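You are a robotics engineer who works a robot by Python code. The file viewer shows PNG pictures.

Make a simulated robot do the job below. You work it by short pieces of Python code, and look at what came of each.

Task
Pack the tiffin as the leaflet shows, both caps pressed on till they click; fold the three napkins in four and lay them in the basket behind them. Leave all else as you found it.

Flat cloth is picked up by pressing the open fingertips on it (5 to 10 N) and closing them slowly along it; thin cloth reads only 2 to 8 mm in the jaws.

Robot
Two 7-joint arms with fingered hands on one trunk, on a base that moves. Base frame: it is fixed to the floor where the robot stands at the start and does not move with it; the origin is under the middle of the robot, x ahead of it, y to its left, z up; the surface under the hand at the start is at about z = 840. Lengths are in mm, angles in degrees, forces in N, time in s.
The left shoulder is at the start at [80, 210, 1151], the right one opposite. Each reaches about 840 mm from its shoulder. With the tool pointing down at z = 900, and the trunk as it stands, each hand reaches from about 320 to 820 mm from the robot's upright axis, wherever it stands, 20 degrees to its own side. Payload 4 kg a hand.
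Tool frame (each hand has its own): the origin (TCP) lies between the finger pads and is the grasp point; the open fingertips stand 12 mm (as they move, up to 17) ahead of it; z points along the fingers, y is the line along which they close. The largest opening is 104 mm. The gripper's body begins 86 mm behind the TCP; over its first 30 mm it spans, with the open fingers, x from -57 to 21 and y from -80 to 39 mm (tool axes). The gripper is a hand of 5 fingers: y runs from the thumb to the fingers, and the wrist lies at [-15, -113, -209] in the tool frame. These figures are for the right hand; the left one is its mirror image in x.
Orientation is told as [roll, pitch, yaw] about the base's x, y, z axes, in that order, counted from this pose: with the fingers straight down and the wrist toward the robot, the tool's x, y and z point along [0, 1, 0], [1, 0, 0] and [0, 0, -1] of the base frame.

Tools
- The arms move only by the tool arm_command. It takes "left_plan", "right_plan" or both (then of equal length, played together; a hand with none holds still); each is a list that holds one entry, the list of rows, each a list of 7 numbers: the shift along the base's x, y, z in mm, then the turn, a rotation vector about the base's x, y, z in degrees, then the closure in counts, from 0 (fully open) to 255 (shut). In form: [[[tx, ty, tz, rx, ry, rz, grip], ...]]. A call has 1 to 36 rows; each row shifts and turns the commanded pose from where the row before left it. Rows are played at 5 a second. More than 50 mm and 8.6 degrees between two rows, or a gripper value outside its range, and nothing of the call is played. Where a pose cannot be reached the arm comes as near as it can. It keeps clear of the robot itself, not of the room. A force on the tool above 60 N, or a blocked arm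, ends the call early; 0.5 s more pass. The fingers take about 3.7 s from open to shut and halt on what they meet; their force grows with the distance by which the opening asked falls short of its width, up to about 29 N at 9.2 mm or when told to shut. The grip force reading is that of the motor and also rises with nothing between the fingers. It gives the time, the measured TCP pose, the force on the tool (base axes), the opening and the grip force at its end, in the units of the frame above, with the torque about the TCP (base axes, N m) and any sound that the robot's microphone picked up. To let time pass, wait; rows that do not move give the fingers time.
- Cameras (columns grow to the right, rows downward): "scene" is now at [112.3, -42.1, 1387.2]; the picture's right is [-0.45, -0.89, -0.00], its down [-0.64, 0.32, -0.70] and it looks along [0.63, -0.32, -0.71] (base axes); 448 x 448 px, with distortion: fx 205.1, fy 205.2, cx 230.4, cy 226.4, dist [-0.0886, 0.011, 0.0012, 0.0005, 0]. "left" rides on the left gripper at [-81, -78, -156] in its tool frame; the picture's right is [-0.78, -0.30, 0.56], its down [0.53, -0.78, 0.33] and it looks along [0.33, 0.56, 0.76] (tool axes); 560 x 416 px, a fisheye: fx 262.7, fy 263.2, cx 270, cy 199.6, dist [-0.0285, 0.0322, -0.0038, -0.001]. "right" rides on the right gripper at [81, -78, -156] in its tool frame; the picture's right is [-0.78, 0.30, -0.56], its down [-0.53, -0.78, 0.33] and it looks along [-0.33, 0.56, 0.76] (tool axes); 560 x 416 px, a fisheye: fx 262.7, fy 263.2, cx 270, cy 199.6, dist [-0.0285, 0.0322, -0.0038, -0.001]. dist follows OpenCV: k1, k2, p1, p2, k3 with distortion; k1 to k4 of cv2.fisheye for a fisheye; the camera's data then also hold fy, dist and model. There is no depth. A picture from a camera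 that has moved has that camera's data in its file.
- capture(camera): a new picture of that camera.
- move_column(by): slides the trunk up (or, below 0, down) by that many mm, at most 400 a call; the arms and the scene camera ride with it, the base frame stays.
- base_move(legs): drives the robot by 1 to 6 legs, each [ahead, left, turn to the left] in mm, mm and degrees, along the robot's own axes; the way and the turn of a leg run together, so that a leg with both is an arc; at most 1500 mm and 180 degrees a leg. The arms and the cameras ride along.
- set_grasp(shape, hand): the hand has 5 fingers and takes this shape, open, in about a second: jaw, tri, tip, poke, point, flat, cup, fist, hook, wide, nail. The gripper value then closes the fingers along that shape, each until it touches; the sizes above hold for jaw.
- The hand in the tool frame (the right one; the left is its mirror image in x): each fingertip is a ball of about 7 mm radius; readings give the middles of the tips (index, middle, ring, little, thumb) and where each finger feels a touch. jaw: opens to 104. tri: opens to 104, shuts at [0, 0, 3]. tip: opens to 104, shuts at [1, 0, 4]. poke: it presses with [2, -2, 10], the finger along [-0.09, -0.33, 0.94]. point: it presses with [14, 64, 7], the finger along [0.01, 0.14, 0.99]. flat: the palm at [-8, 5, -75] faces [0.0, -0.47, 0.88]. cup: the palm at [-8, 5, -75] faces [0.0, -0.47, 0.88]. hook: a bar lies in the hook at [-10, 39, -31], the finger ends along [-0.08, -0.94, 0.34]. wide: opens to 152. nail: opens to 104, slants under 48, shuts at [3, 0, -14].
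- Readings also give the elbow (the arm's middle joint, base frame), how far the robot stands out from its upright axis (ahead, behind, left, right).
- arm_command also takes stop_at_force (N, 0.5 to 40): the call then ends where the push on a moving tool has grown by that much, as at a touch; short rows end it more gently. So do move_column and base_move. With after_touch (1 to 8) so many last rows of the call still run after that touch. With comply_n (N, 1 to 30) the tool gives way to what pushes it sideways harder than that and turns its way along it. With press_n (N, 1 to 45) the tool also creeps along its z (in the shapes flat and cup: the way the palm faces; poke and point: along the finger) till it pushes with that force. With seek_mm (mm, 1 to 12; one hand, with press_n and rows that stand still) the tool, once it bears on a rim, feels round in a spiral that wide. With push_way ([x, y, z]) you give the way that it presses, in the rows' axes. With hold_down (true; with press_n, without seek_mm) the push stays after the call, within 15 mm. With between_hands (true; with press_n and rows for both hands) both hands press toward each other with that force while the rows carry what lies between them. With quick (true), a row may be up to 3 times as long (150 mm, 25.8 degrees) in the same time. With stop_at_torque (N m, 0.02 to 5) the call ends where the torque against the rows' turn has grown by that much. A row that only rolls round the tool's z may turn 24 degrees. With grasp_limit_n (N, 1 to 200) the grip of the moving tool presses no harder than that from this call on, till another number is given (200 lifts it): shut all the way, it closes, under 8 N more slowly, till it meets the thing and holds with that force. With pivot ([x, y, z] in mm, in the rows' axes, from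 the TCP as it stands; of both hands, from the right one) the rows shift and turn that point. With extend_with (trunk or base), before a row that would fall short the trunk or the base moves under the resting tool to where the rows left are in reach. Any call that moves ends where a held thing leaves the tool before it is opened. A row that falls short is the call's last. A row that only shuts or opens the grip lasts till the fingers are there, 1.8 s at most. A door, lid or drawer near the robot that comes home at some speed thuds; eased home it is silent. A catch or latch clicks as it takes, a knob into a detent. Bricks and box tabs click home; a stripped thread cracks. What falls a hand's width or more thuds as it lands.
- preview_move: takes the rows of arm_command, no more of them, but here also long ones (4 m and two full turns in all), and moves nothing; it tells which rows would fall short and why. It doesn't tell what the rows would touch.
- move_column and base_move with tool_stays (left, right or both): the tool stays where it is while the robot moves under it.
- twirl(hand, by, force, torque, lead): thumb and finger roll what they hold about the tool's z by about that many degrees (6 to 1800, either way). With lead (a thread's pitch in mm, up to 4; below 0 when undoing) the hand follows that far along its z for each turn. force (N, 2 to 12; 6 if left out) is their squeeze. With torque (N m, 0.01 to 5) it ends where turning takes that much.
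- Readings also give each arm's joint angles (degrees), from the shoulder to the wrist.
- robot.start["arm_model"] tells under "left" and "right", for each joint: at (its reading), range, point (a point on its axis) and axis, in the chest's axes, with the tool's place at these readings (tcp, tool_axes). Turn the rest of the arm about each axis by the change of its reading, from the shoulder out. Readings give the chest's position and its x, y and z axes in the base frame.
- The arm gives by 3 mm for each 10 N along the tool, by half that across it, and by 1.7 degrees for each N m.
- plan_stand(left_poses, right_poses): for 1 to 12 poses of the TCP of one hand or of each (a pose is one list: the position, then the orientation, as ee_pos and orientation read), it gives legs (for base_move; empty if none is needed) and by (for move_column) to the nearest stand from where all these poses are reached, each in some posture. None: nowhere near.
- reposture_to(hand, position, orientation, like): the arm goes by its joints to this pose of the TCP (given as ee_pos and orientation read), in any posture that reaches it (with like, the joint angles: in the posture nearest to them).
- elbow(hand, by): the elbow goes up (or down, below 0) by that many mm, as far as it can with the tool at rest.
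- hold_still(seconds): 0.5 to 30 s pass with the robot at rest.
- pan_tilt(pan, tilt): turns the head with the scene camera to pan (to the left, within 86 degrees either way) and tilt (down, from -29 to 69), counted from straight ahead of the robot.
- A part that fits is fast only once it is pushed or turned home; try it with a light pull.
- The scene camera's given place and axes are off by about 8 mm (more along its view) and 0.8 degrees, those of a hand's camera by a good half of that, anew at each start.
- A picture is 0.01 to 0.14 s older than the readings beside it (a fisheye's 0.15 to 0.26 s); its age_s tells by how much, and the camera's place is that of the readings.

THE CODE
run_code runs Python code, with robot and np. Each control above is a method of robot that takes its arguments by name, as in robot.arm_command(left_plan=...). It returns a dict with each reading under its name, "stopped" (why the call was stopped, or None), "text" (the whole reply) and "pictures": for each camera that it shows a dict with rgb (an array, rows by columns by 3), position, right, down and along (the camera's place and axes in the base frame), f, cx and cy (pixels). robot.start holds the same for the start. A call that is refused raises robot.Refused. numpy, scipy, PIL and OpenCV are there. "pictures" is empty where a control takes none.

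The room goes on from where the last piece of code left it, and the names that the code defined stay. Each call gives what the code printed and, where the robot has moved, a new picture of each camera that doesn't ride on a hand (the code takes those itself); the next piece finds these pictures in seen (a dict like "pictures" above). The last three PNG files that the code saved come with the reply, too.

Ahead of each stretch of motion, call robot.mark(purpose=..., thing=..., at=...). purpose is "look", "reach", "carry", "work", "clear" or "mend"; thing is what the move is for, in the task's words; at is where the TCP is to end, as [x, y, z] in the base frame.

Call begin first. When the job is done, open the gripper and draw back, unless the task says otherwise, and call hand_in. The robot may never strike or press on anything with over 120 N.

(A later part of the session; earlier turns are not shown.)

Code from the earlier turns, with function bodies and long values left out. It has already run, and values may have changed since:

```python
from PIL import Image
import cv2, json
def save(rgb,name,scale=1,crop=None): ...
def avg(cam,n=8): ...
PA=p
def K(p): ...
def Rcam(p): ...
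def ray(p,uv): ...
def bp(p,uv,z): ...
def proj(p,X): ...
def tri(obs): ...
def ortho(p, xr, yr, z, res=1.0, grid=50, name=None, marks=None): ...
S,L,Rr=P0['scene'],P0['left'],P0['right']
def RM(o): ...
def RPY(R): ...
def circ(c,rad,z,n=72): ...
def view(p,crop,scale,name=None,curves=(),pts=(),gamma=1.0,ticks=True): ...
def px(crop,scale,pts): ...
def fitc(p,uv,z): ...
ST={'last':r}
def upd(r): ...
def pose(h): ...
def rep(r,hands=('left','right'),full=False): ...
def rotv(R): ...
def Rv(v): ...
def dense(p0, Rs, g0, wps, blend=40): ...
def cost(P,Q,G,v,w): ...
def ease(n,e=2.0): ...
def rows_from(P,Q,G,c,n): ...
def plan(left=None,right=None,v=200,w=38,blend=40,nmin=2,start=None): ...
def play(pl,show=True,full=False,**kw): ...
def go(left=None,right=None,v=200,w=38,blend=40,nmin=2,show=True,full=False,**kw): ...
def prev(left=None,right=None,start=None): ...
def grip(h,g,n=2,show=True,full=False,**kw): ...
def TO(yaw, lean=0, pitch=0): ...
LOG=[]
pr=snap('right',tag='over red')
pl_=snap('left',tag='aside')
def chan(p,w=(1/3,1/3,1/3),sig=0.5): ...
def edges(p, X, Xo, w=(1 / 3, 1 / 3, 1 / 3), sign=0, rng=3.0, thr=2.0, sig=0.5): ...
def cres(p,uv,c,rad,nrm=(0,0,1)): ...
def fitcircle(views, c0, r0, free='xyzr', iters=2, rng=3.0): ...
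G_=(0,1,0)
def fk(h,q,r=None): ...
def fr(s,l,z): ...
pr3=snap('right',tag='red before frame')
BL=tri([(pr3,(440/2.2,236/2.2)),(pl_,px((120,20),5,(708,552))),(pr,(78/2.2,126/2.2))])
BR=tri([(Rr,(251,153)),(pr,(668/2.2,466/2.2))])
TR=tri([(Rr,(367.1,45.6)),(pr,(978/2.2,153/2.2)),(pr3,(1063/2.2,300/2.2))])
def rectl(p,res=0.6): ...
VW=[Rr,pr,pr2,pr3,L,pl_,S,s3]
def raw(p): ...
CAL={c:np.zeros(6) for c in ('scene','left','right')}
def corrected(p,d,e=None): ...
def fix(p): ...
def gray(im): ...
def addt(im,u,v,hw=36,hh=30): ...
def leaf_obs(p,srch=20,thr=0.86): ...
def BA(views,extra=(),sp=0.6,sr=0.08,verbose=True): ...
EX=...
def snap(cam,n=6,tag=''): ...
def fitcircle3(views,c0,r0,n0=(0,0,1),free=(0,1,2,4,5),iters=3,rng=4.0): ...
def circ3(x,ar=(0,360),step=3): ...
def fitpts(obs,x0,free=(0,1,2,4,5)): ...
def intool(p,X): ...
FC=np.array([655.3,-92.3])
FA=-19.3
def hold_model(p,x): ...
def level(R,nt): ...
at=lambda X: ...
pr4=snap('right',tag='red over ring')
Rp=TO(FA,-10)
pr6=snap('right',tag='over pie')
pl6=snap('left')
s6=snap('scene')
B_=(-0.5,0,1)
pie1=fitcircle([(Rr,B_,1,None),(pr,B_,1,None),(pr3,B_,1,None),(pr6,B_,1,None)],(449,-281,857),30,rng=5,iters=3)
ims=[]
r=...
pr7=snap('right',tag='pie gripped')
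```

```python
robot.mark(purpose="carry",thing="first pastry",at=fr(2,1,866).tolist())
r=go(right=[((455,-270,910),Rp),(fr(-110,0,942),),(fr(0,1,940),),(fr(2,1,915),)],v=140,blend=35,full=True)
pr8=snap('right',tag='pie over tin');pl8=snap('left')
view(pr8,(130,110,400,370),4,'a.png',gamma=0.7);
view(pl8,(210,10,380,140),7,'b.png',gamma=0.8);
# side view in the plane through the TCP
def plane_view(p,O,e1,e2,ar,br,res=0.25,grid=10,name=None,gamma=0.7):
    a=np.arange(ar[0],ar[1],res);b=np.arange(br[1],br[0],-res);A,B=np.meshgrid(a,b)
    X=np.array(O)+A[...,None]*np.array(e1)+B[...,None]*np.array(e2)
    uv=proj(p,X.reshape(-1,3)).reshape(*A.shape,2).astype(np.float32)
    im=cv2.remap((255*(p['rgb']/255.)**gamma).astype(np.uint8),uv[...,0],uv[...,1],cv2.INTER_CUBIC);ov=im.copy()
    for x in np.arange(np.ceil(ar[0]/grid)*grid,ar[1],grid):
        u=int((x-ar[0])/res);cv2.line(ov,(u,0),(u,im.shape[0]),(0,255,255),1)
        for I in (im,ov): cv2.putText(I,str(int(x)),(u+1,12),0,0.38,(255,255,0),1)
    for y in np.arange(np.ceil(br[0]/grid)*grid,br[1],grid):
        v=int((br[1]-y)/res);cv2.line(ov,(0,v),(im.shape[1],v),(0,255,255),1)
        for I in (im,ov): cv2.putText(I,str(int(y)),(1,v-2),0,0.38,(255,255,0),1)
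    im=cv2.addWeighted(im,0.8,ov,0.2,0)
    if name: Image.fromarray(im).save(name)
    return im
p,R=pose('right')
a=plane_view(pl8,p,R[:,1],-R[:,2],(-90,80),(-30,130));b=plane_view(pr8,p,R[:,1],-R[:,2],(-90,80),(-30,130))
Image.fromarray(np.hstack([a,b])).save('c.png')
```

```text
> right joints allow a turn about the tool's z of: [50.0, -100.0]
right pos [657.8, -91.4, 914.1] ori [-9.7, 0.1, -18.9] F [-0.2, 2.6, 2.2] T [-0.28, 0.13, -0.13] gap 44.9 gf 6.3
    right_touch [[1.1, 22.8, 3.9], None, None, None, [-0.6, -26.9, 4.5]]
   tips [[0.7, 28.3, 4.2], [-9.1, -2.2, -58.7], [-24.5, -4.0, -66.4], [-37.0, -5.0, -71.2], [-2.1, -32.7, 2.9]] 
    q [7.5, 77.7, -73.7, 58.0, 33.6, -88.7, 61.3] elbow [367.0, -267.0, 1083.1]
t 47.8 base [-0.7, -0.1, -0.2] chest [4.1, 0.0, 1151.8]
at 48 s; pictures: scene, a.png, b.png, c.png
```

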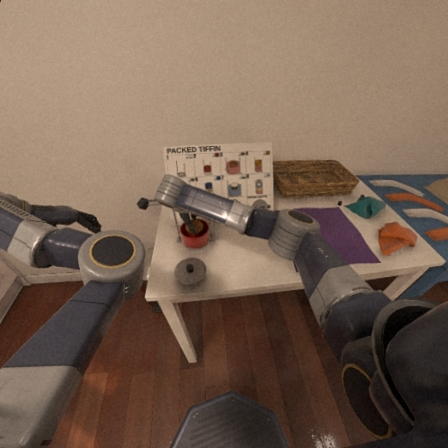

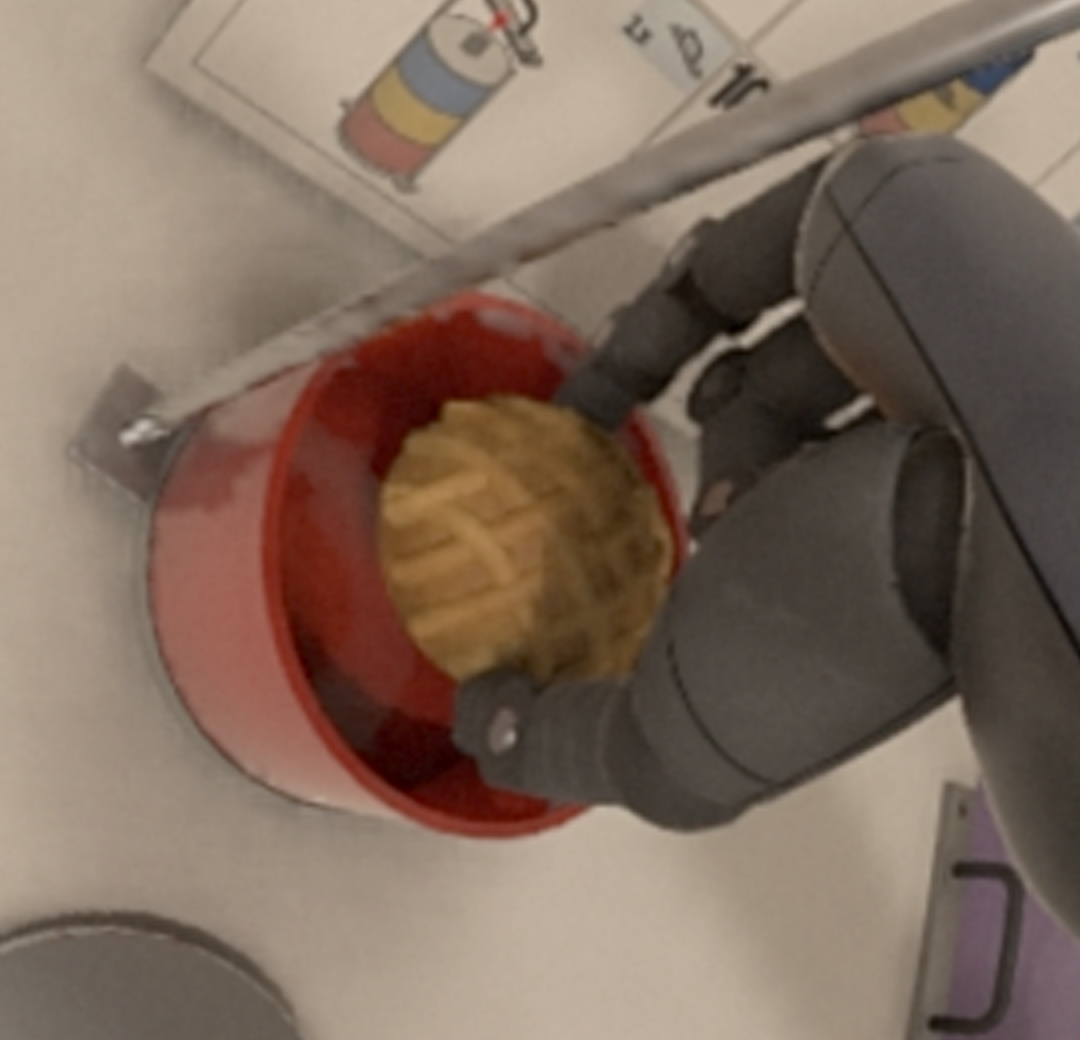

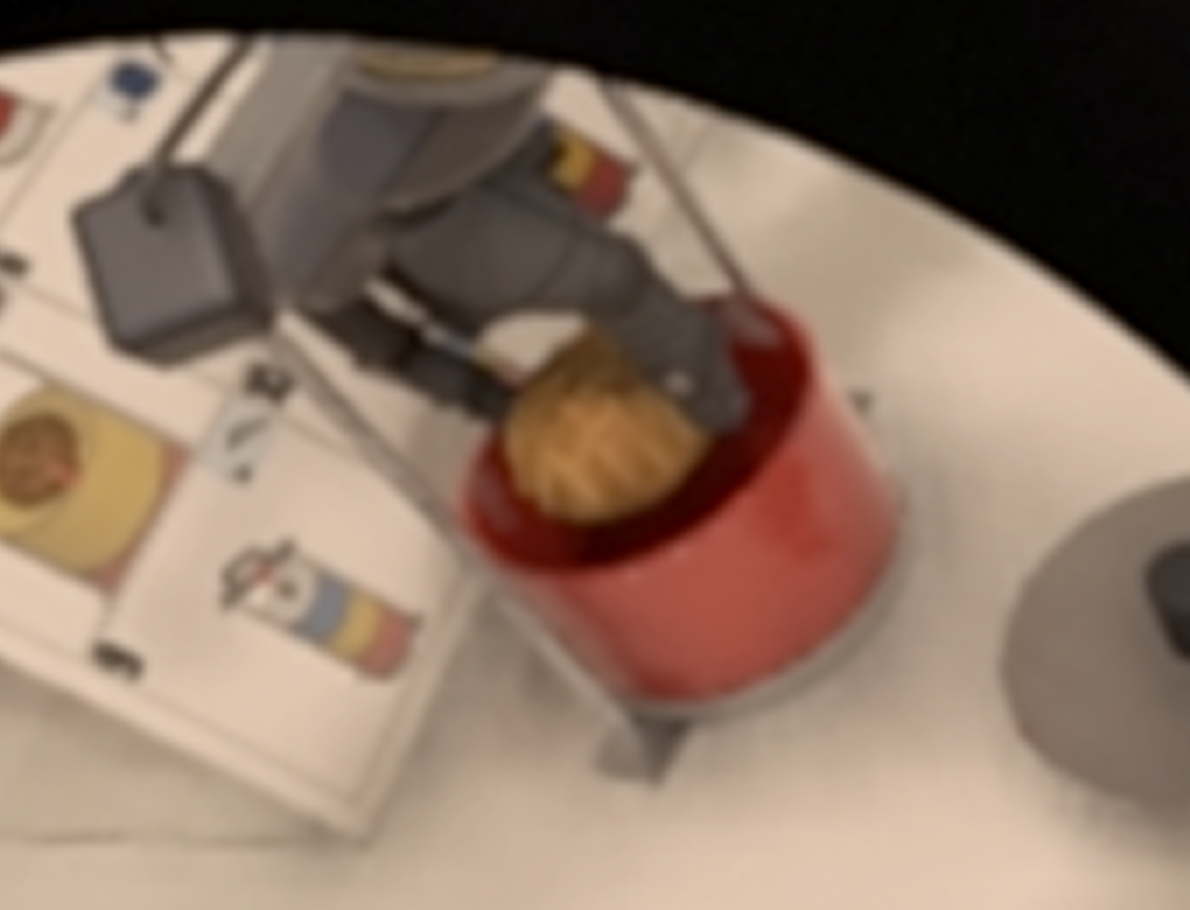

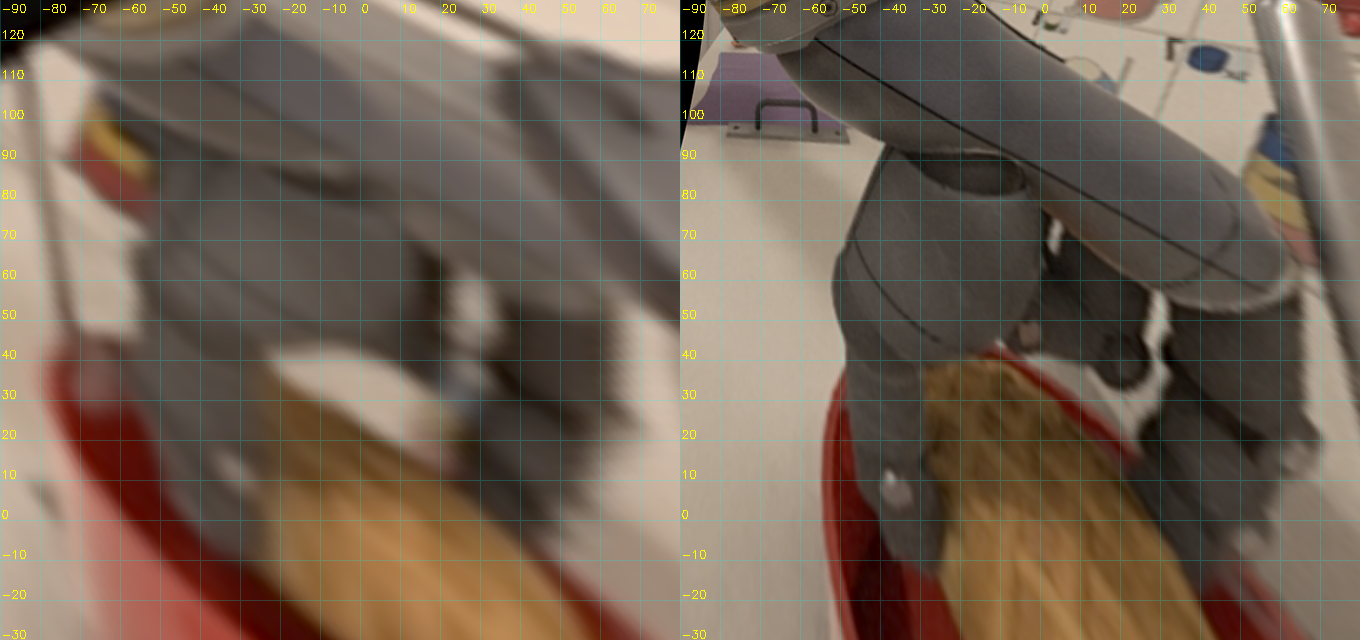

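```python
r=go(right=[(fr(2,0,866),Rp)],v=30,stop_at_force=5,full=True)
pr9=snap('right',3,tag='pie in tin');pl9=snap('left',3)
view(pr9,(130,110,400,370),4,'a.png',gamma=0.7);
view(pl9,(210,10,380,140),7,'b.png',gamma=0.8);
```

```text
STOPPED: stopped in row 11 (right hand): the force on the tool changed by as much as was asked; the commanded pose now lies on the row's line, as far along as the tool got
  > right joints allow a turn about the tool's z of: [50.0, -100.0]
  > stopped in row 11 (right hand): the force on the tool changed by as much as was asked; the commanded pose now lies on the row's line, as far along as the tool got
right pos [656.7, -92.6, 872.2] ori [-10.2, 0.0, -19.3] F [-0.1, 1.6, 1.2] T [-0.34, -0.27, 0.11] gap 43.5 gf 6.4
    right_touch [[1.3, 23.1, 3.3], None, None, None, [-1.1, -26.7, 5.2]]
   tips [[0.2, 27.9, 4.3], [-9.1, -2.2, -58.7], [-24.5, -4.0, -66.4], [-37.0, -5.0, -71.2], [0.4, -31.8, 2.4]] 
    q [7.3, 74.1, -76.7, 56.6, 31.6, -85.0, 64.0] elbow [362.0, -266.0, 1066.0]
t 50.6 base [-0.7, -0.1, -0.2] chest [4.0, 0.1, 1152.1]
at 51 s; pictures: scene, a.png, b.png
```

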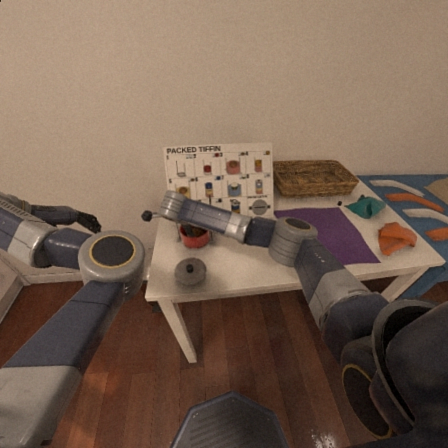

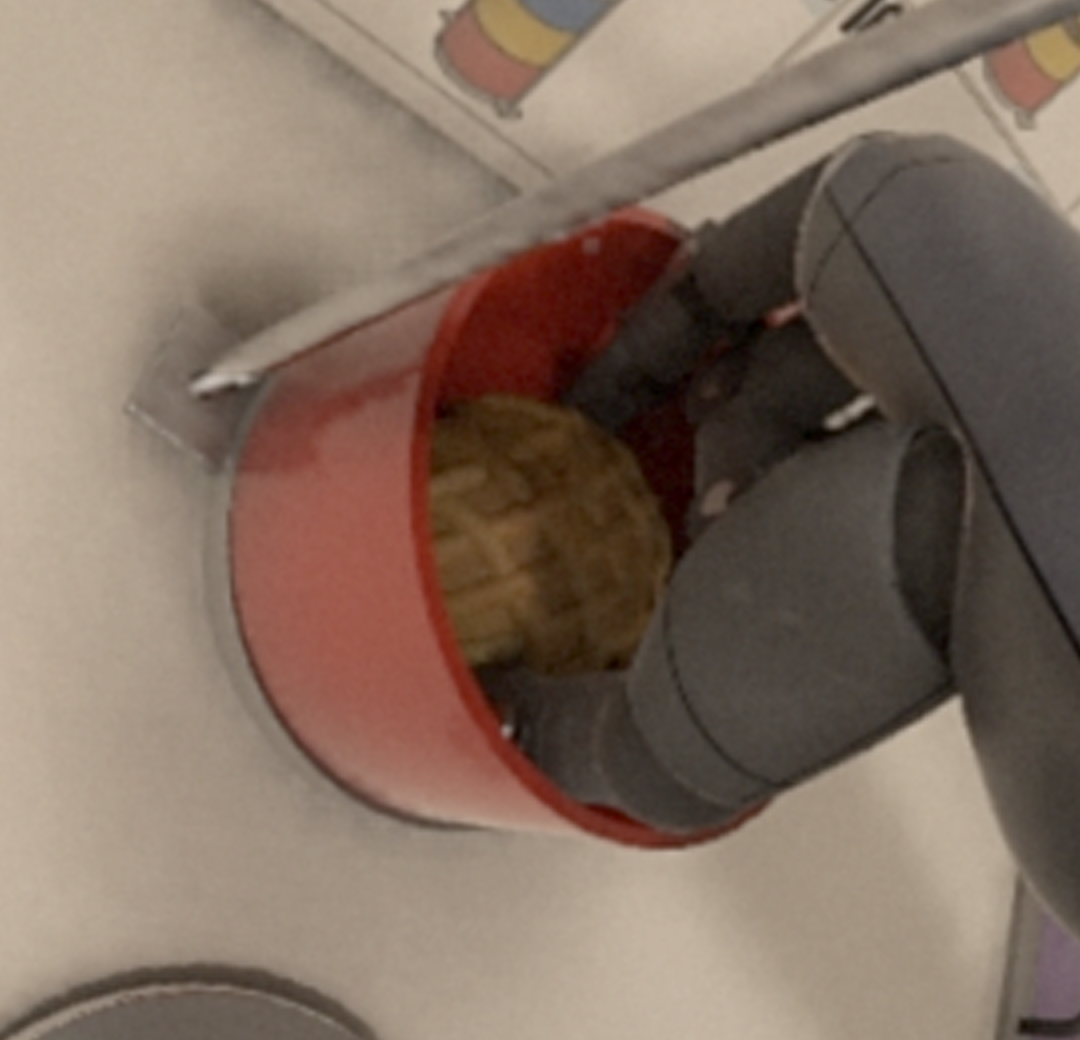

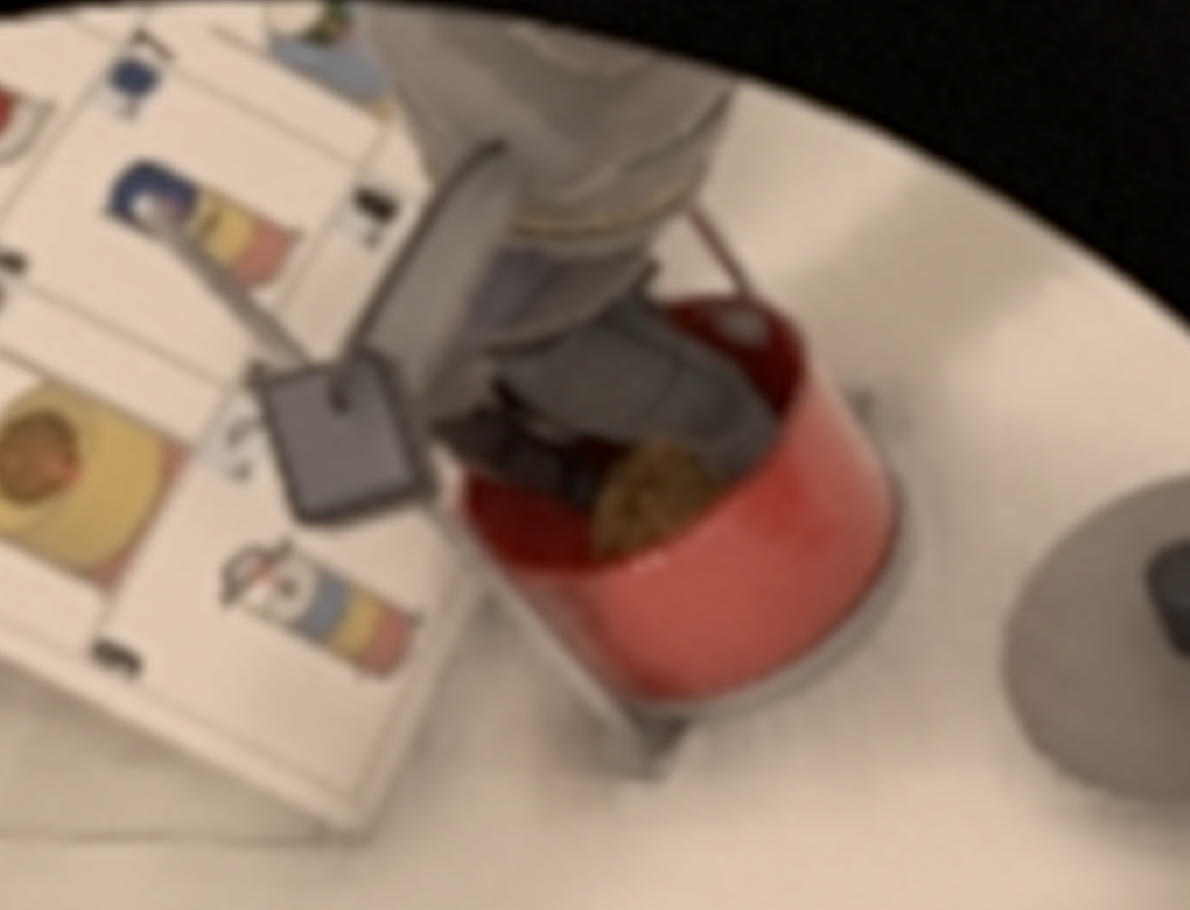

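```python
robot.mark(purpose="clear",thing="first pastry",at=[450,-200,1000])
r=grip('right',112,n=1,full=True)
p,R=pose('right')
r=go(right=[(p+[0,0,68],R),(fr(-110,0,960),),((450,-200,1000),TO(-10,0))],v=150,blend=22,full=True)
pr10=snap('right',tag='after pie');pl10=snap('left');s10=snap('scene')
view(pr10,(0,0,560,416),2.2,'a.png',gamma=0.7);
view(s10,(150,170,250,300),8,'b.png',gamma=0.8);
```

```text
> right joints allow a turn about the tool's z of: [50.0, -100.0]
right pos [656.2, -92.6, 872.4] ori [-10.2, 0.0, -19.3] F [-2.1, 1.5, 2.0] T [-0.31, -0.27, 0.16] gap 60.1 gf 0.0
    right_mean force [-1.34, 1.66, 1.75]
    right_touch [[4.2, 46.5, -30.3], None, None, None, [-1.3, -47.9, -17.0]]
   tips [[0.0, 32.7, 3.2], [-8.7, -4.1, -48.2], [-25.4, -7.7, -56.3], [-36.6, -8.6, -61.9], [-0.7, -31.0, 2.7]] 
    q [7.3, 74.1, -76.6, 56.5, 31.7, -85.0, 63.9] elbow [362.0, -266.0, 1066.0]
t 52.7 base [-0.7, -0.1, -0.2] chest [3.7, 0.1, 1152.2]
  > right joints allow a turn about the tool's z of: [60.0, -190.0]
right pos [450.8, -200.0, 999.2] ori [0.1, -0.1, -9.9] F [0.2, 2.0, 1.3] T [-0.3, 0.22, -0.13] gap 58.0 gf 0.0
   tips [[0.3, 36.1, 3.9], [-9.3, -3.8, -47.0], [-25.4, -7.7, -56.3], [-35.6, -7.9, -61.6], [0.0, -36.7, 2.9]] 
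    q [54.6, 83.4, -72.0, 121.4, 57.4, -96.9, 68.0] elbow [237.0, -463.0, 1114.0]
t 56.0 base [-0.7, -0.1, -0.2] chest [3.5, -0.8, 1154.7]
at 56 s; pictures: scene, a.png, b.png
```

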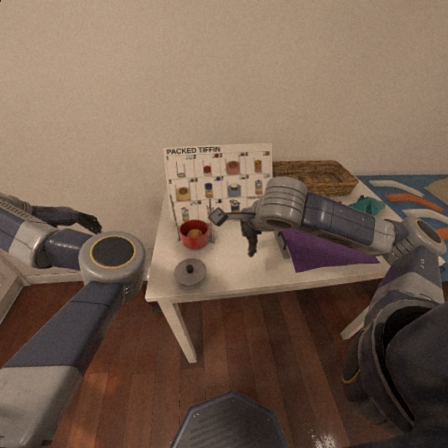

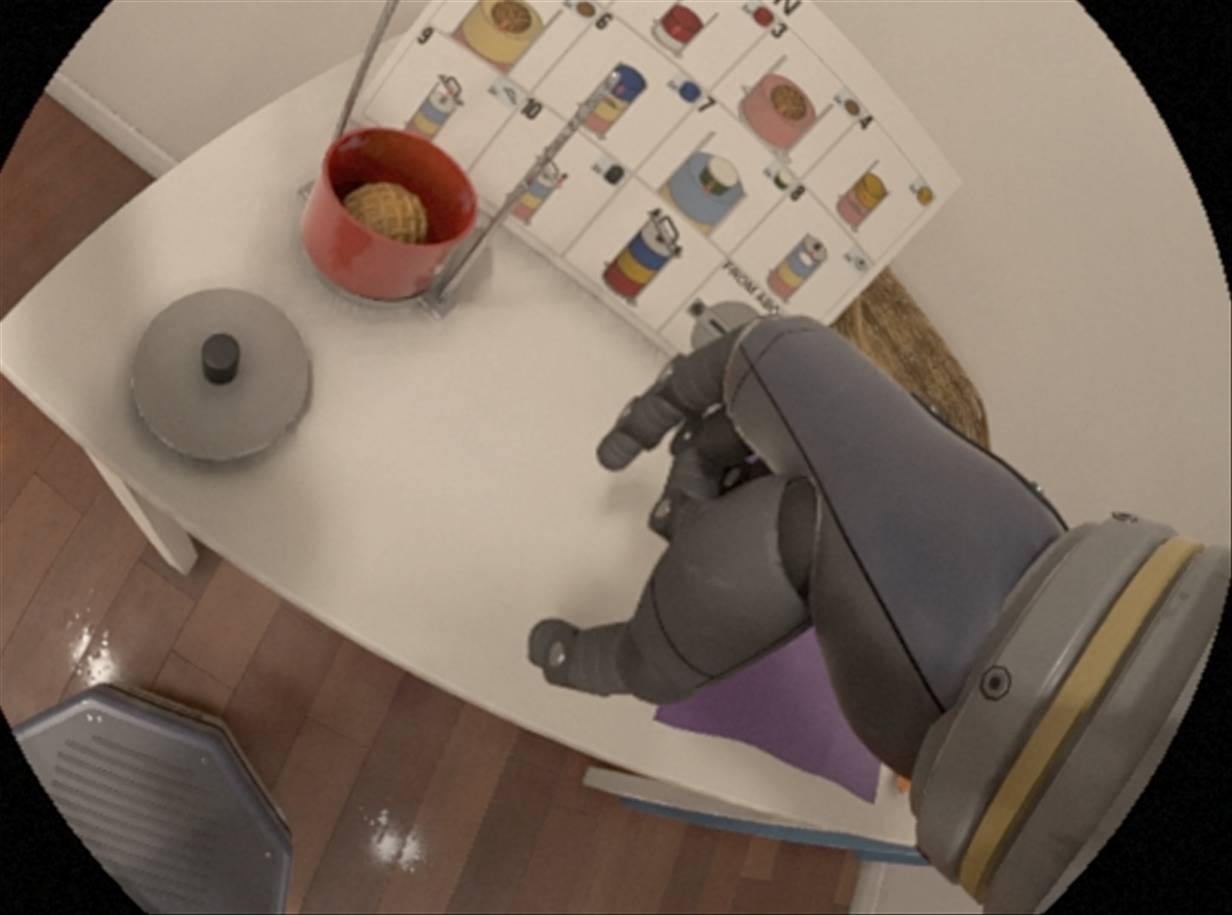

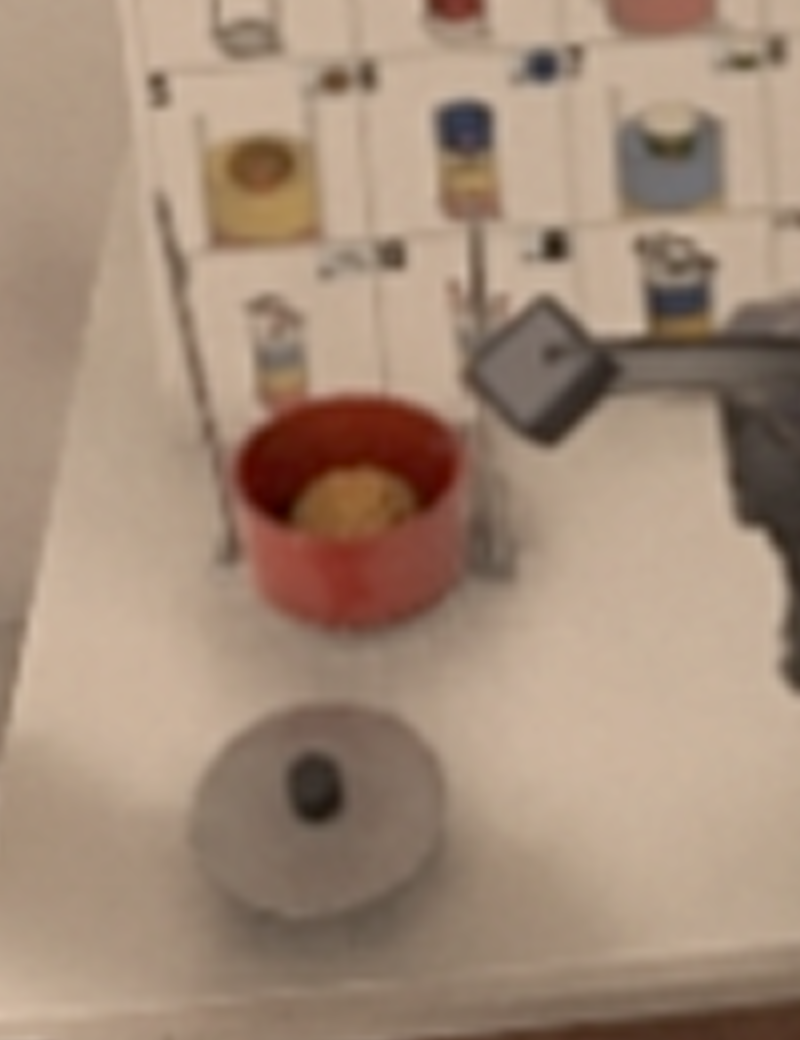

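```python
VW2=VW+[pr4,pr6,pr7,pr8,pr10]
for p in VW2[8:]: p['leaf']=leaf_obs(p,srch=25)
C,XL,E,XE=BA(VW2,EX);CAL.update(C)
for p in LOG+[S,PA]: fix(p)
t=fitcircle3([(pr10,G_,1,[(0,360)]),(pl10,G_,1,[(-90,90)])],(655,-92,905),51.5,free=(0,1,2,3,4,5),rng=3)
print('table corner NL',XE[2])
TO_=XE[2][:2].copy()
e=bp(pr10,np.array([(0,368),(200,537),(400,667),(580,760),(900,862)])/2.2,840);print('front edge',e)
e2=bp(pr3,np.array([(62,775),(150,510),(290,265),(420,105),(520,10)])/2.2,840);print('left edge',e2)
e=np.vstack([e]);k=np.polyfit(e[:,1],e[:,0],1);print(np.degrees(np.arctan(k[0])));k=np.polyfit(e2[:,0],e2[:,1],1);print(np.degrees(np.arctan(k[0])))
TA=-13.4
def uv_(X):
    X=np.array(X,float);a=np.radians(TA);d=X[...,:2]-TO_
    return np.stack([d@[np.cos(a),np.sin(a)],d@[np.sin(a),-np.cos(a)]]+([X[...,2]] if X.shape[-1]==3 else []),-1)
def T(u,v,z):
    a=np.radians(TA);return np.array([TO_[0]+u*np.cos(a)+v*np.sin(a),TO_[1]+u*np.sin(a)-v*np.cos(a),z])
print('frame',uv_(FC),'leaflet',uv_(BL[0]),uv_(BR[0]),uv_(TR[0]))
print('pie2',uv_(tri([(pl_,(412/2.2,267/2.2)),(pr3,(580/2.2,43/2.2))])[0]))
print('skirting',uv_(bp(pr3,np.array([(15,150),(125,222)])/2.2,0)),uv_(bp(pl_,np.array([(470,914),(570,703),(700,392)])/2.2,0)))
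b=tri([(pr3,(206/2.2,250/2.2)),(pl_,(606/2.2,552/2.2))]);print('bin lid',uv_(b[0]),b[1],uv_(bp(pr3,np.array([(122,250),(190,325),(290,245)])/2.2,b[0][2])))
print('pedal',uv_(tri([(pr3,(153/2.2,408/2.2)),(pl_,(738/2.2,602/2.2))])[0]))
print('legs',uv_(bp(pl_,np.array([(925,560),(688,478)])/2.2,0)))
print('table far corner',uv_(bp(pl_,(370/2.2,318/2.2),840)))
for z in (150,250): print('base',bp(S,np.array([(510,1320),(560,1192),(682,1122),(803,1165),(855,1265)])/3,z))
print('base', tri([(S,(682/3,1122/3)),(pr10,(107/2.2,684/2.2))]))
print('robot',uv_([0,0]), ST['last']['stands out'])
```

```text
right start 16 rms 0.04
right over red 12 rms 0.06
right red gripped 12 rms 0.08
right red before frame 11 rms 0.05
left start 9 rms 0.08
left aside 11 rms 0.07
scene None 24 rms 0.06
scene  17 rms 0.07
right red over ring 11 rms 0.07
right over pie 9 rms 0.03
right pie gripped 6 rms 0.07
right pie over tin 10 rms 0.13
right after pie 16 rms 0.07
extra 0 [ 621.7 -154.5  844. ] [-0.1  0.1  0.2  0.3 -0.1 -0.3]
extra 1 [ 634.7 -148.8 1045.4] [-0.1  0.2 -0.2 -0.5]
extra 2 [476.6 103.9 840.5] [ 0.2 -0.   0.  -0.5 -0.2  0.1]
scene [-1.99, 2.02, -4.55, -0.22, 0.4, -0.8] +- [3.74, 3.85, 2.23, 0.29, 0.25, 0.16]
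left [2.12, 0.61, -3.9, -0.4, -0.04, -0.46] +- [1.62, 1.42, 1.85, 0.13, 0.14, 0.13]
right [1.16, -0.49, 3.37, -0.27, 0.42, 0.26] +- [1.6, 1.23, 1.63, 0.12, 0.12, 0.1]
[[-0.14, 0.21, -0.22, -0.0, 0.04, 0.04], [-0.04, -0.43, -0.43, 0.0, -0.02, -0.01], [-0.13, 0.38, -0.03, 0.01, 0.01, 0.0], [-0.04, 0.09, 0.15, 0.02, 0.0, 0.0], [0.15, -0.1, -0.25, 0.0, 0.04, -0.01], [-0.12, 0.21, 0.26, -0.03, -0.02, 0.03], [-0.02, 0.03, 0.05, -0.01, -0.01, 0.0], [-0.01, 0.01, -0.05, -0.01, 0.01, -0.0], [0.08, -0.01, 0.99, -0.05, -0.06, 0.0], [0.04, 0.05, -0.07, 0.02, 0.0, 0.0], [0.1, -0.14, -0.03, -0.0, 0.01, 0.0], [-0.1, 0.01, -0.46, 0.02, 0.02, -0.03], [0.23, -0.27, 0.08, -0.04, -0.02, -0.02]]
circle [655.09, -88.94, 907.12, 50.81] tilt [4.12, -1.75] n [100, 50] mad 0.33
table corner NL [476.6 103.9 840.5]
front edge [[ 468.5   84.5  840. ]
 [ 434.9  -69.4  840. ]
 [ 405.7 -193.1  840. ]
 [ 372.6 -316.8  840. ]
 [ 257.  -769.   840. ]]
left edge [[ 478.4  102.9  840. ]
 [ 585.8   80.1  840. ]
 [ 712.3   51.5  840. ]
 [ 865.8   16.6  840. ]
 [1072.   -32.4  840. ]]
14.043831641907868
-12.857375418457348
frame [219.3 149.4] leaflet [297.8  49.8 855. ] [321.  465.1 847.6] [ 469.5  459.3 1108.1]
pie2 [575.9  56.7 867.4]
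skirting [[ 663.7 -823.6    0. ]
 [ 666.1 -475.6    0. ]] [[  652.7 -1349.9     0. ]
 [  662.6  -586.5     0. ]
 [  671.    244.8     0. ]]
bin lid [ 504.4 -181.8  355.4] [array([-0.1,  0.6]), array([-0.5, -0. ])] [[ 436.9 -284.3  355.4]
 [ 399.1 -135.6  355.4]
 [ 588.9  -84.3  355.4]]
pedal [ 370.  -185.5   19.6]
legs [[ 31.6  25.8   0. ]
 [612.5  32.6   0. ]]
table far corner [678.4  -8.5 840. ]
base [[ 127.9  230.4  150. ]
 [ 249.   108.5  150. ]
 [ 254.3 -112.2  150. ]
 [ 108.1 -262.7  150. ]
 [ -42.1 -262.5  150. ]]
base [[ 126.4  208.7  250. ]
 [ 237.7   96.6  250. ]
 [ 242.5 -106.3  250. ]
 [ 108.2 -244.5  250. ]
 [ -29.9 -244.4  250. ]]
base (array([257. , -38.7, 561.4]), [array([-19.1,  -8. ]), array([16.4, 31.5])])
robot [-439.6  211.5] [640.0, 270.0, 380.0, 530.0]
at 56 s; pictures: none, as the robot has not moved
```

```python
a=view(pl6,(260,35,360,130),7,gamma=0.9);b=view(pl10,(260,35,360,130),7,gamma=0.9)
Image.fromarray(np.hstack([a,b])).save('a.png')
d=np.clip(128+3*(a.astype(int)-b),0,255).astype(np.uint8)
c=view(pr10,(125,45,225,150),6.33,curves=[circ3(t)],gamma=0.7)
Image.fromarray(np.hstack([d[:660],c[:660]])).save('b.png')
```

```text
at 56 s; pictures: a.png, b.png
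```

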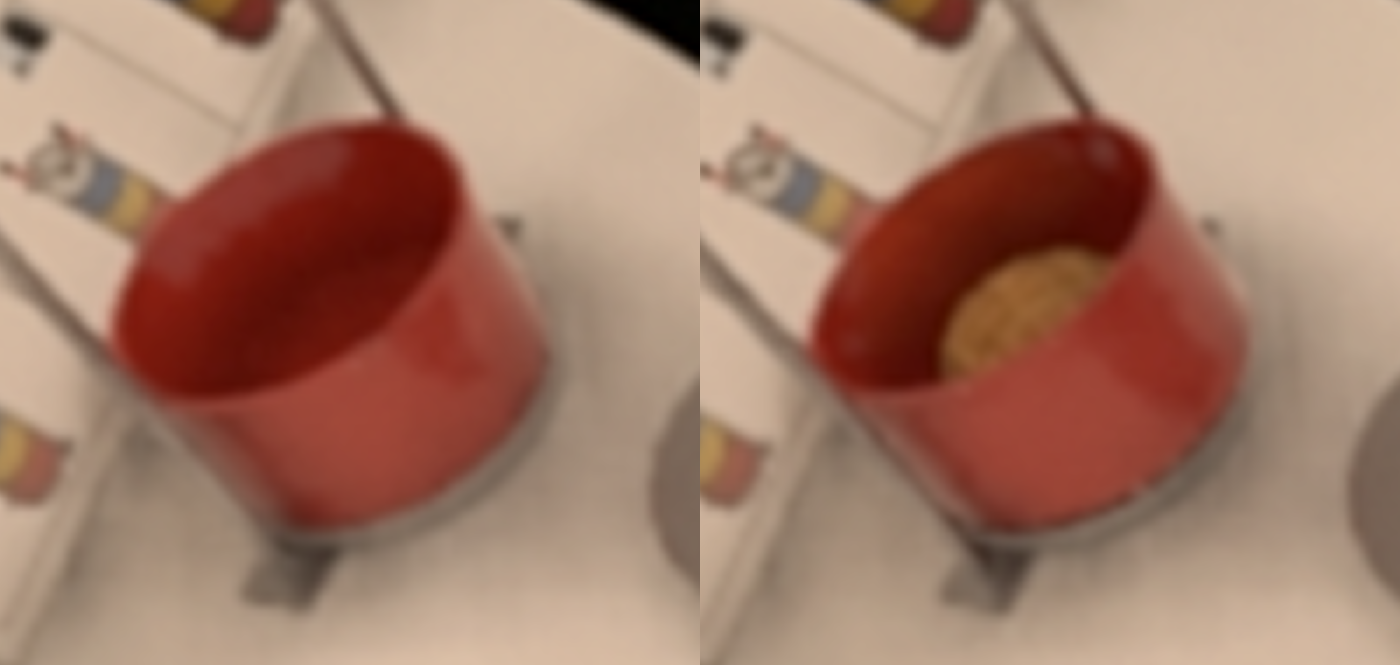

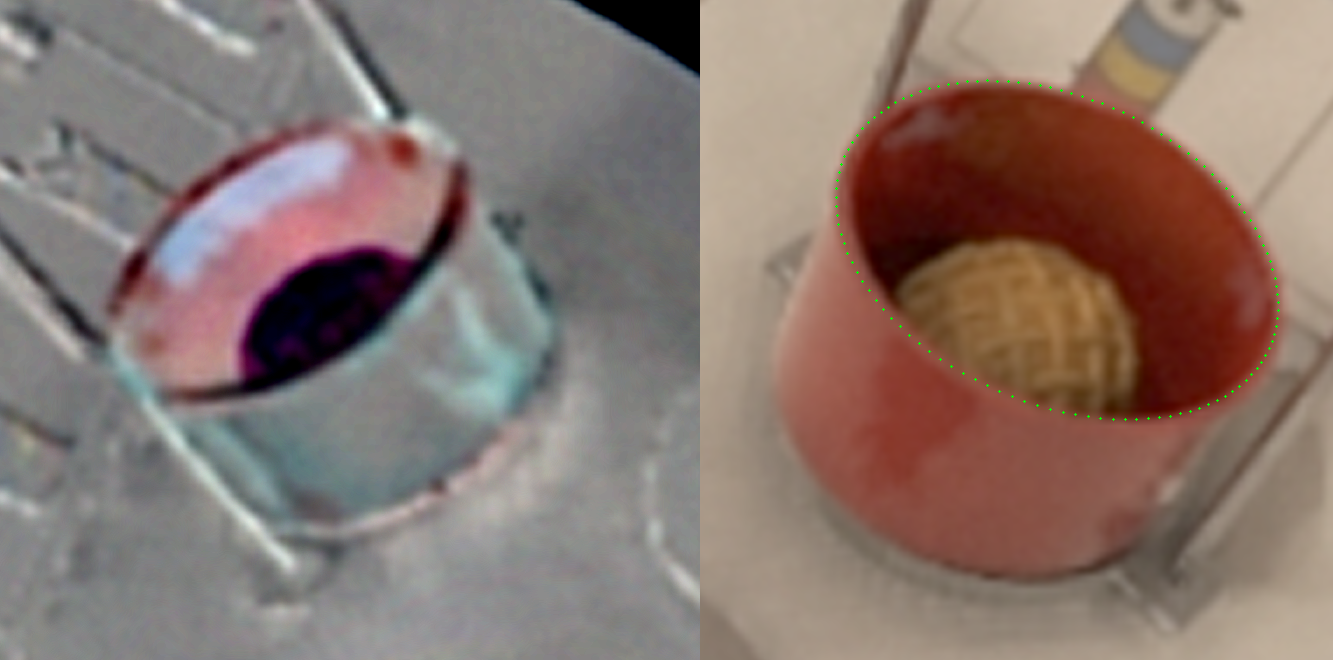

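```python
def sl(X):
    X=np.array(X,float);a=np.radians(FA);d=X[...,:2]-FC
    return np.stack([d@[np.cos(a),np.sin(a)],d@[-np.sin(a),np.cos(a)]],-1)
rods=[np.linspace(fr(0,l,850),fr(0,l,1045),30) for l in (-60.4,60.4)]
a=view(pr10,(130,0,300,160),6,curves=rods+[circ(FC,52.8,841)],pts=[XE[0]],gamma=0.7)
Image.fromarray(a).save('a.png')
view(pl10,(220,5,360,130),7,'b.png',curves=rods+[circ(FC,52.8,841)],gamma=0.9);
print(sl(t[:2]))
```

```text
[-1.3  3.1]
at 56 s; pictures: a.png, b.png
```

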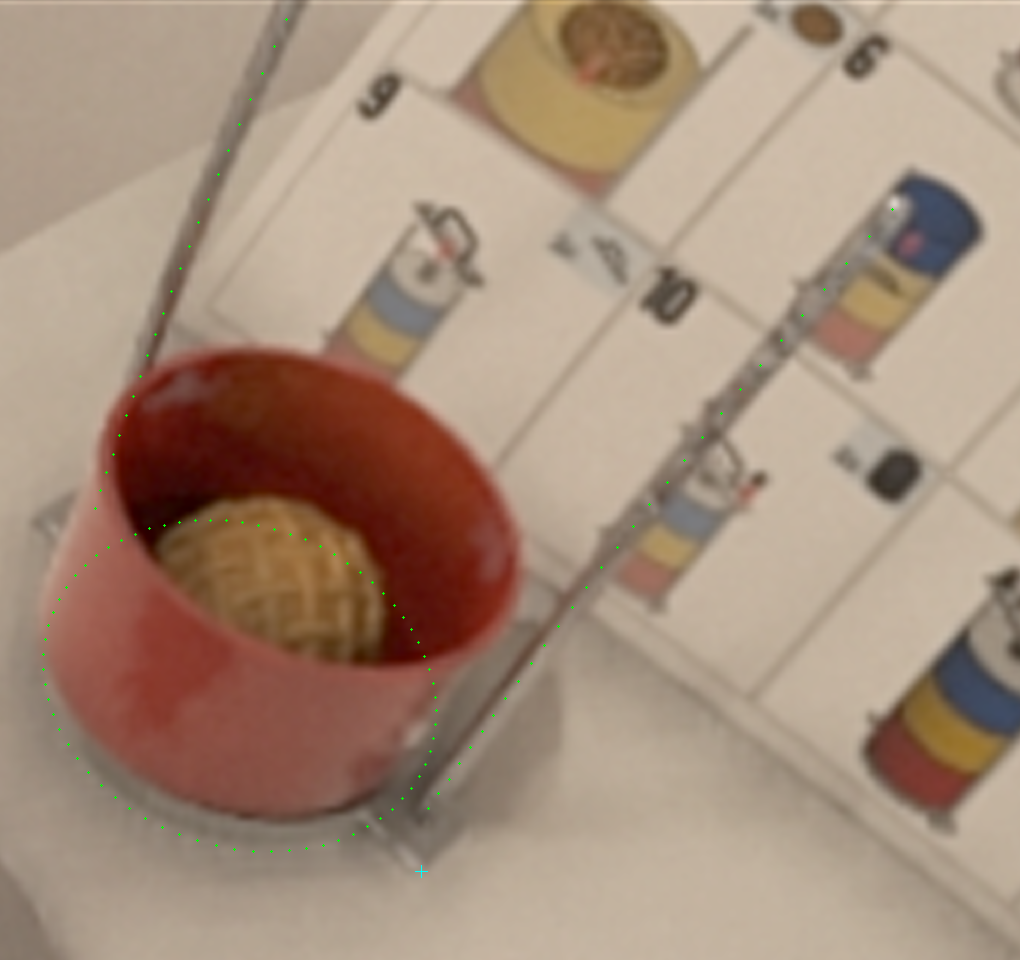

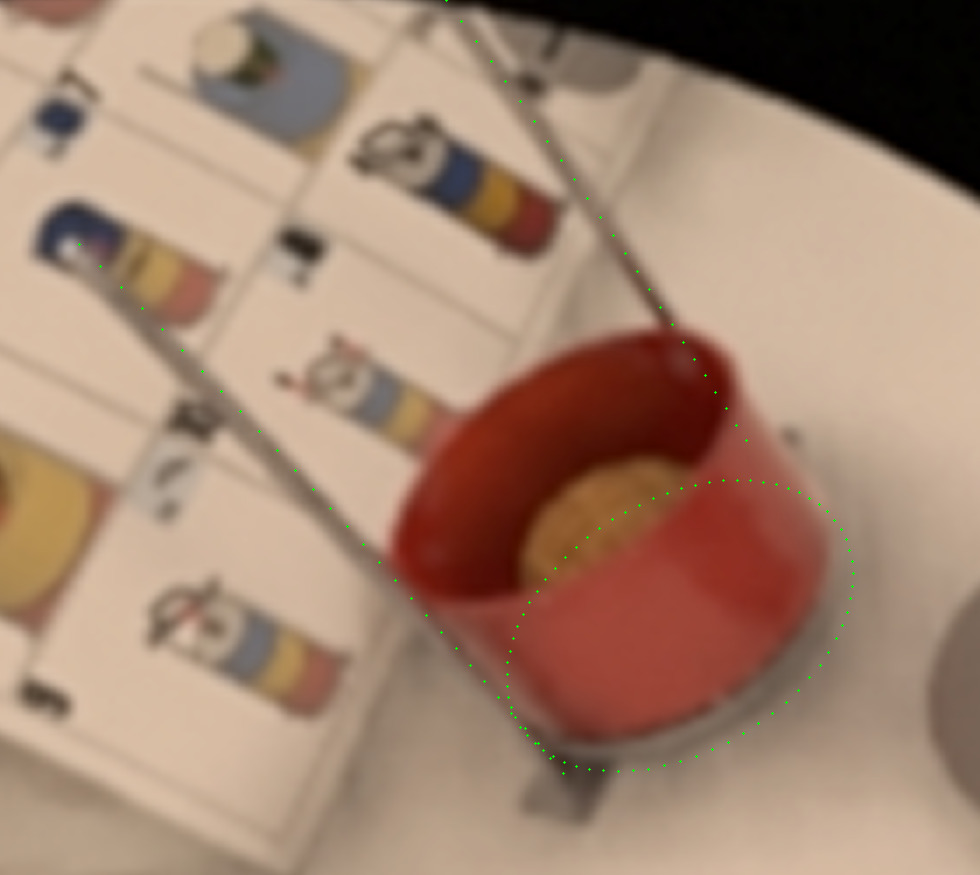

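```python
robot.mark(purpose="mend",thing="red tin",at=fr(-91,3,899).tolist())
Rn=TO(FA,0)
r=go(right=[(fr(-125,-15,935),Rn),(fr(-106,3,903),)],v=160,blend=25,show=False)
r=go(right=[(fr(-91,3,899),Rn)],v=15,full=True)
pr11=snap('right',tag='nudge');pl11=snap('left')
t=fitcircle3([(pr11,G_,1,[(0,170),(200,230)]),(pl11,G_,1,[(-90,90)])],fr(2,2,906),51,rng=4);print(sl(t[:2]))
view(pr11,(130,30,380,270),4,'a.png',curves=[circ3(t)],gamma=0.7)
view(pl11,(220,5,360,130),7,'b.png',gamma=0.9);
```

```text
> right joints allow a turn about the tool's z of: [100.0, -160.0]
right pos [569.8, -59.8, 898.5] ori [-0.2, 0.0, -19.3] F [-3.6, 3.1, 1.3] T [-0.35, -0.4, 0.0] gap 57.3 gf 0.0
    right_touch [[0.8, 47.1, -3.8], None, None, None, None]
   tips [[0.5, 37.0, 2.6], [-9.3, -3.8, -47.0], [-25.4, -7.7, -56.3], [-35.6, -7.9, -61.6], [0.0, -36.7, 2.9]] 
    q [17.7, 78.5, -86.2, 85.0, 41.2, -89.8, 85.1] elbow [354.0, -318.0, 1091.0]
t 60.6 base [-0.7, -0.1, -0.2] chest [3.5, 0.1, 1151.7]
circle [656.23, -90.31, 908.82, 51.0] tilt [-1.62, -2.05] n [46, 59] mad 0.3
[0.2 2.2]
at 61 s; pictures: scene, a.png, b.png
```

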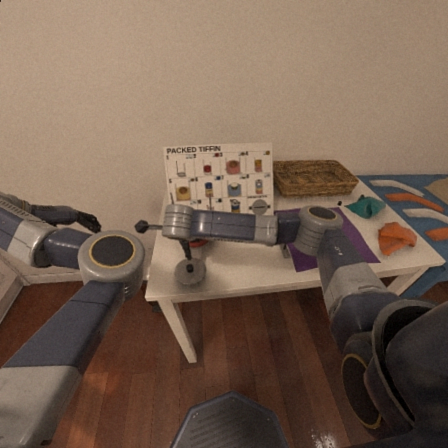

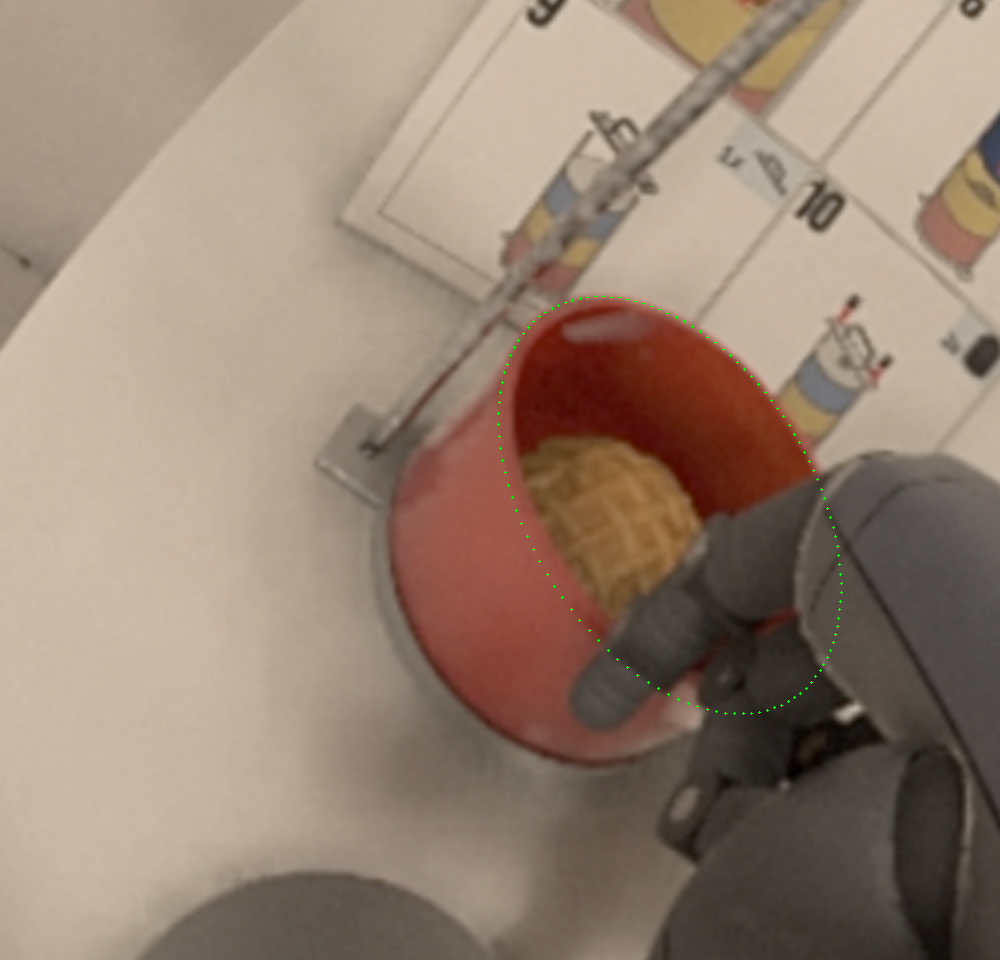

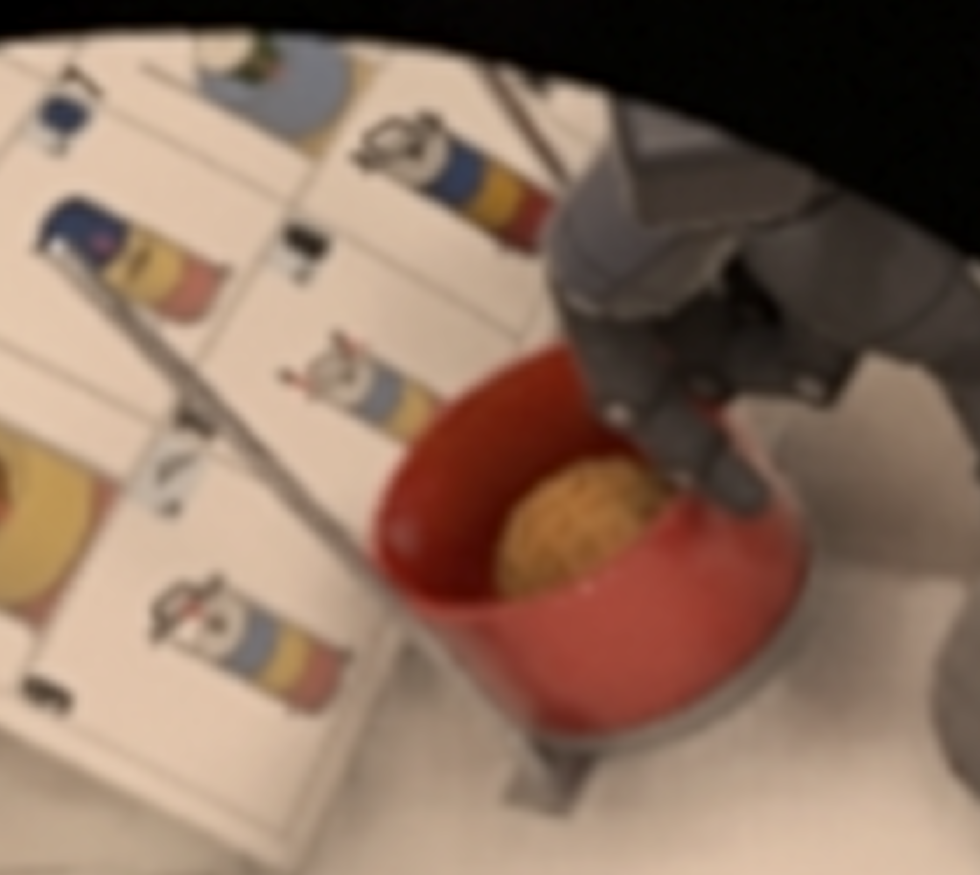

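```python
robot.mark(purpose="clear",thing="red tin",at=[450,-170,1000])
r=go(right=[(fr(-112,0,905),Rn),((450,-170,1000),TO(-10,0))],v=150,blend=15)
pr12=snap('right',10,tag='after nudge');pl12=snap('left',10)
def rim(views,c,r0=51,free=(0,1,2,3,4,5),rng=3):
    return fitcircle3(views,c,r0,free=free,rng=rng,iters=4)
t=rim([(pr12,G_,1,[(0,360)]),(pl12,G_,1,[(-90,90)])],fr(2,2,906));print(sl(t[:2]))
print('left only, seated / tilted / now')
for p in (pl6,pl10,pl12): rim([(p,G_,1,[(0,360)])],fr(1,1,906),51,(0,1,2,4,5))
a=view(pl6,(260,35,360,130),7,gamma=0.9);b=view(pl12,(260,35,360,130),7,gamma=0.9)
Image.fromarray(np.hstack([a,b])).save('a.png')
u=proj(pr12,fr(0,0,880)).astype(int)
view(pr12,(u[0]-60,u[1]-60,u[0]+60,u[1]+60),8,'b.png',curves=[circ3(t)],gamma=0.7);
```

```text
> right joints allow a turn about the tool's z of: [80.0, -200.0]
right pos [450.6, -170.2, 999.7] ori [0.0, 0.1, -9.7] F [-0.5, 3.0, 0.6] T [-0.43, 0.01, -0.23] gap 59.6 gf 0.0
t 63.1 base [-0.7, -0.1, -0.2] chest [3.4, -0.6, 1152.6]
circle [658.96, -91.63, 905.57, 50.4] tilt [-2.77, 0.56] n [63, 54] mad 0.34
[3.2 1.8]
left only, seated / tilted / now
circle [660.53, -102.29, 897.62, 51.0] tilt [-0.84, -0.74] n [117] mad 0.32
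circle [659.73, -99.37, 901.26, 51.0] tilt [3.55, -3.95] n [100] mad 0.46
circle [667.42, -102.95, 898.58, 51.0] tilt [-0.58, -0.92] n [101] mad 0.25
at 63 s; pictures: scene, a.png, b.png
```

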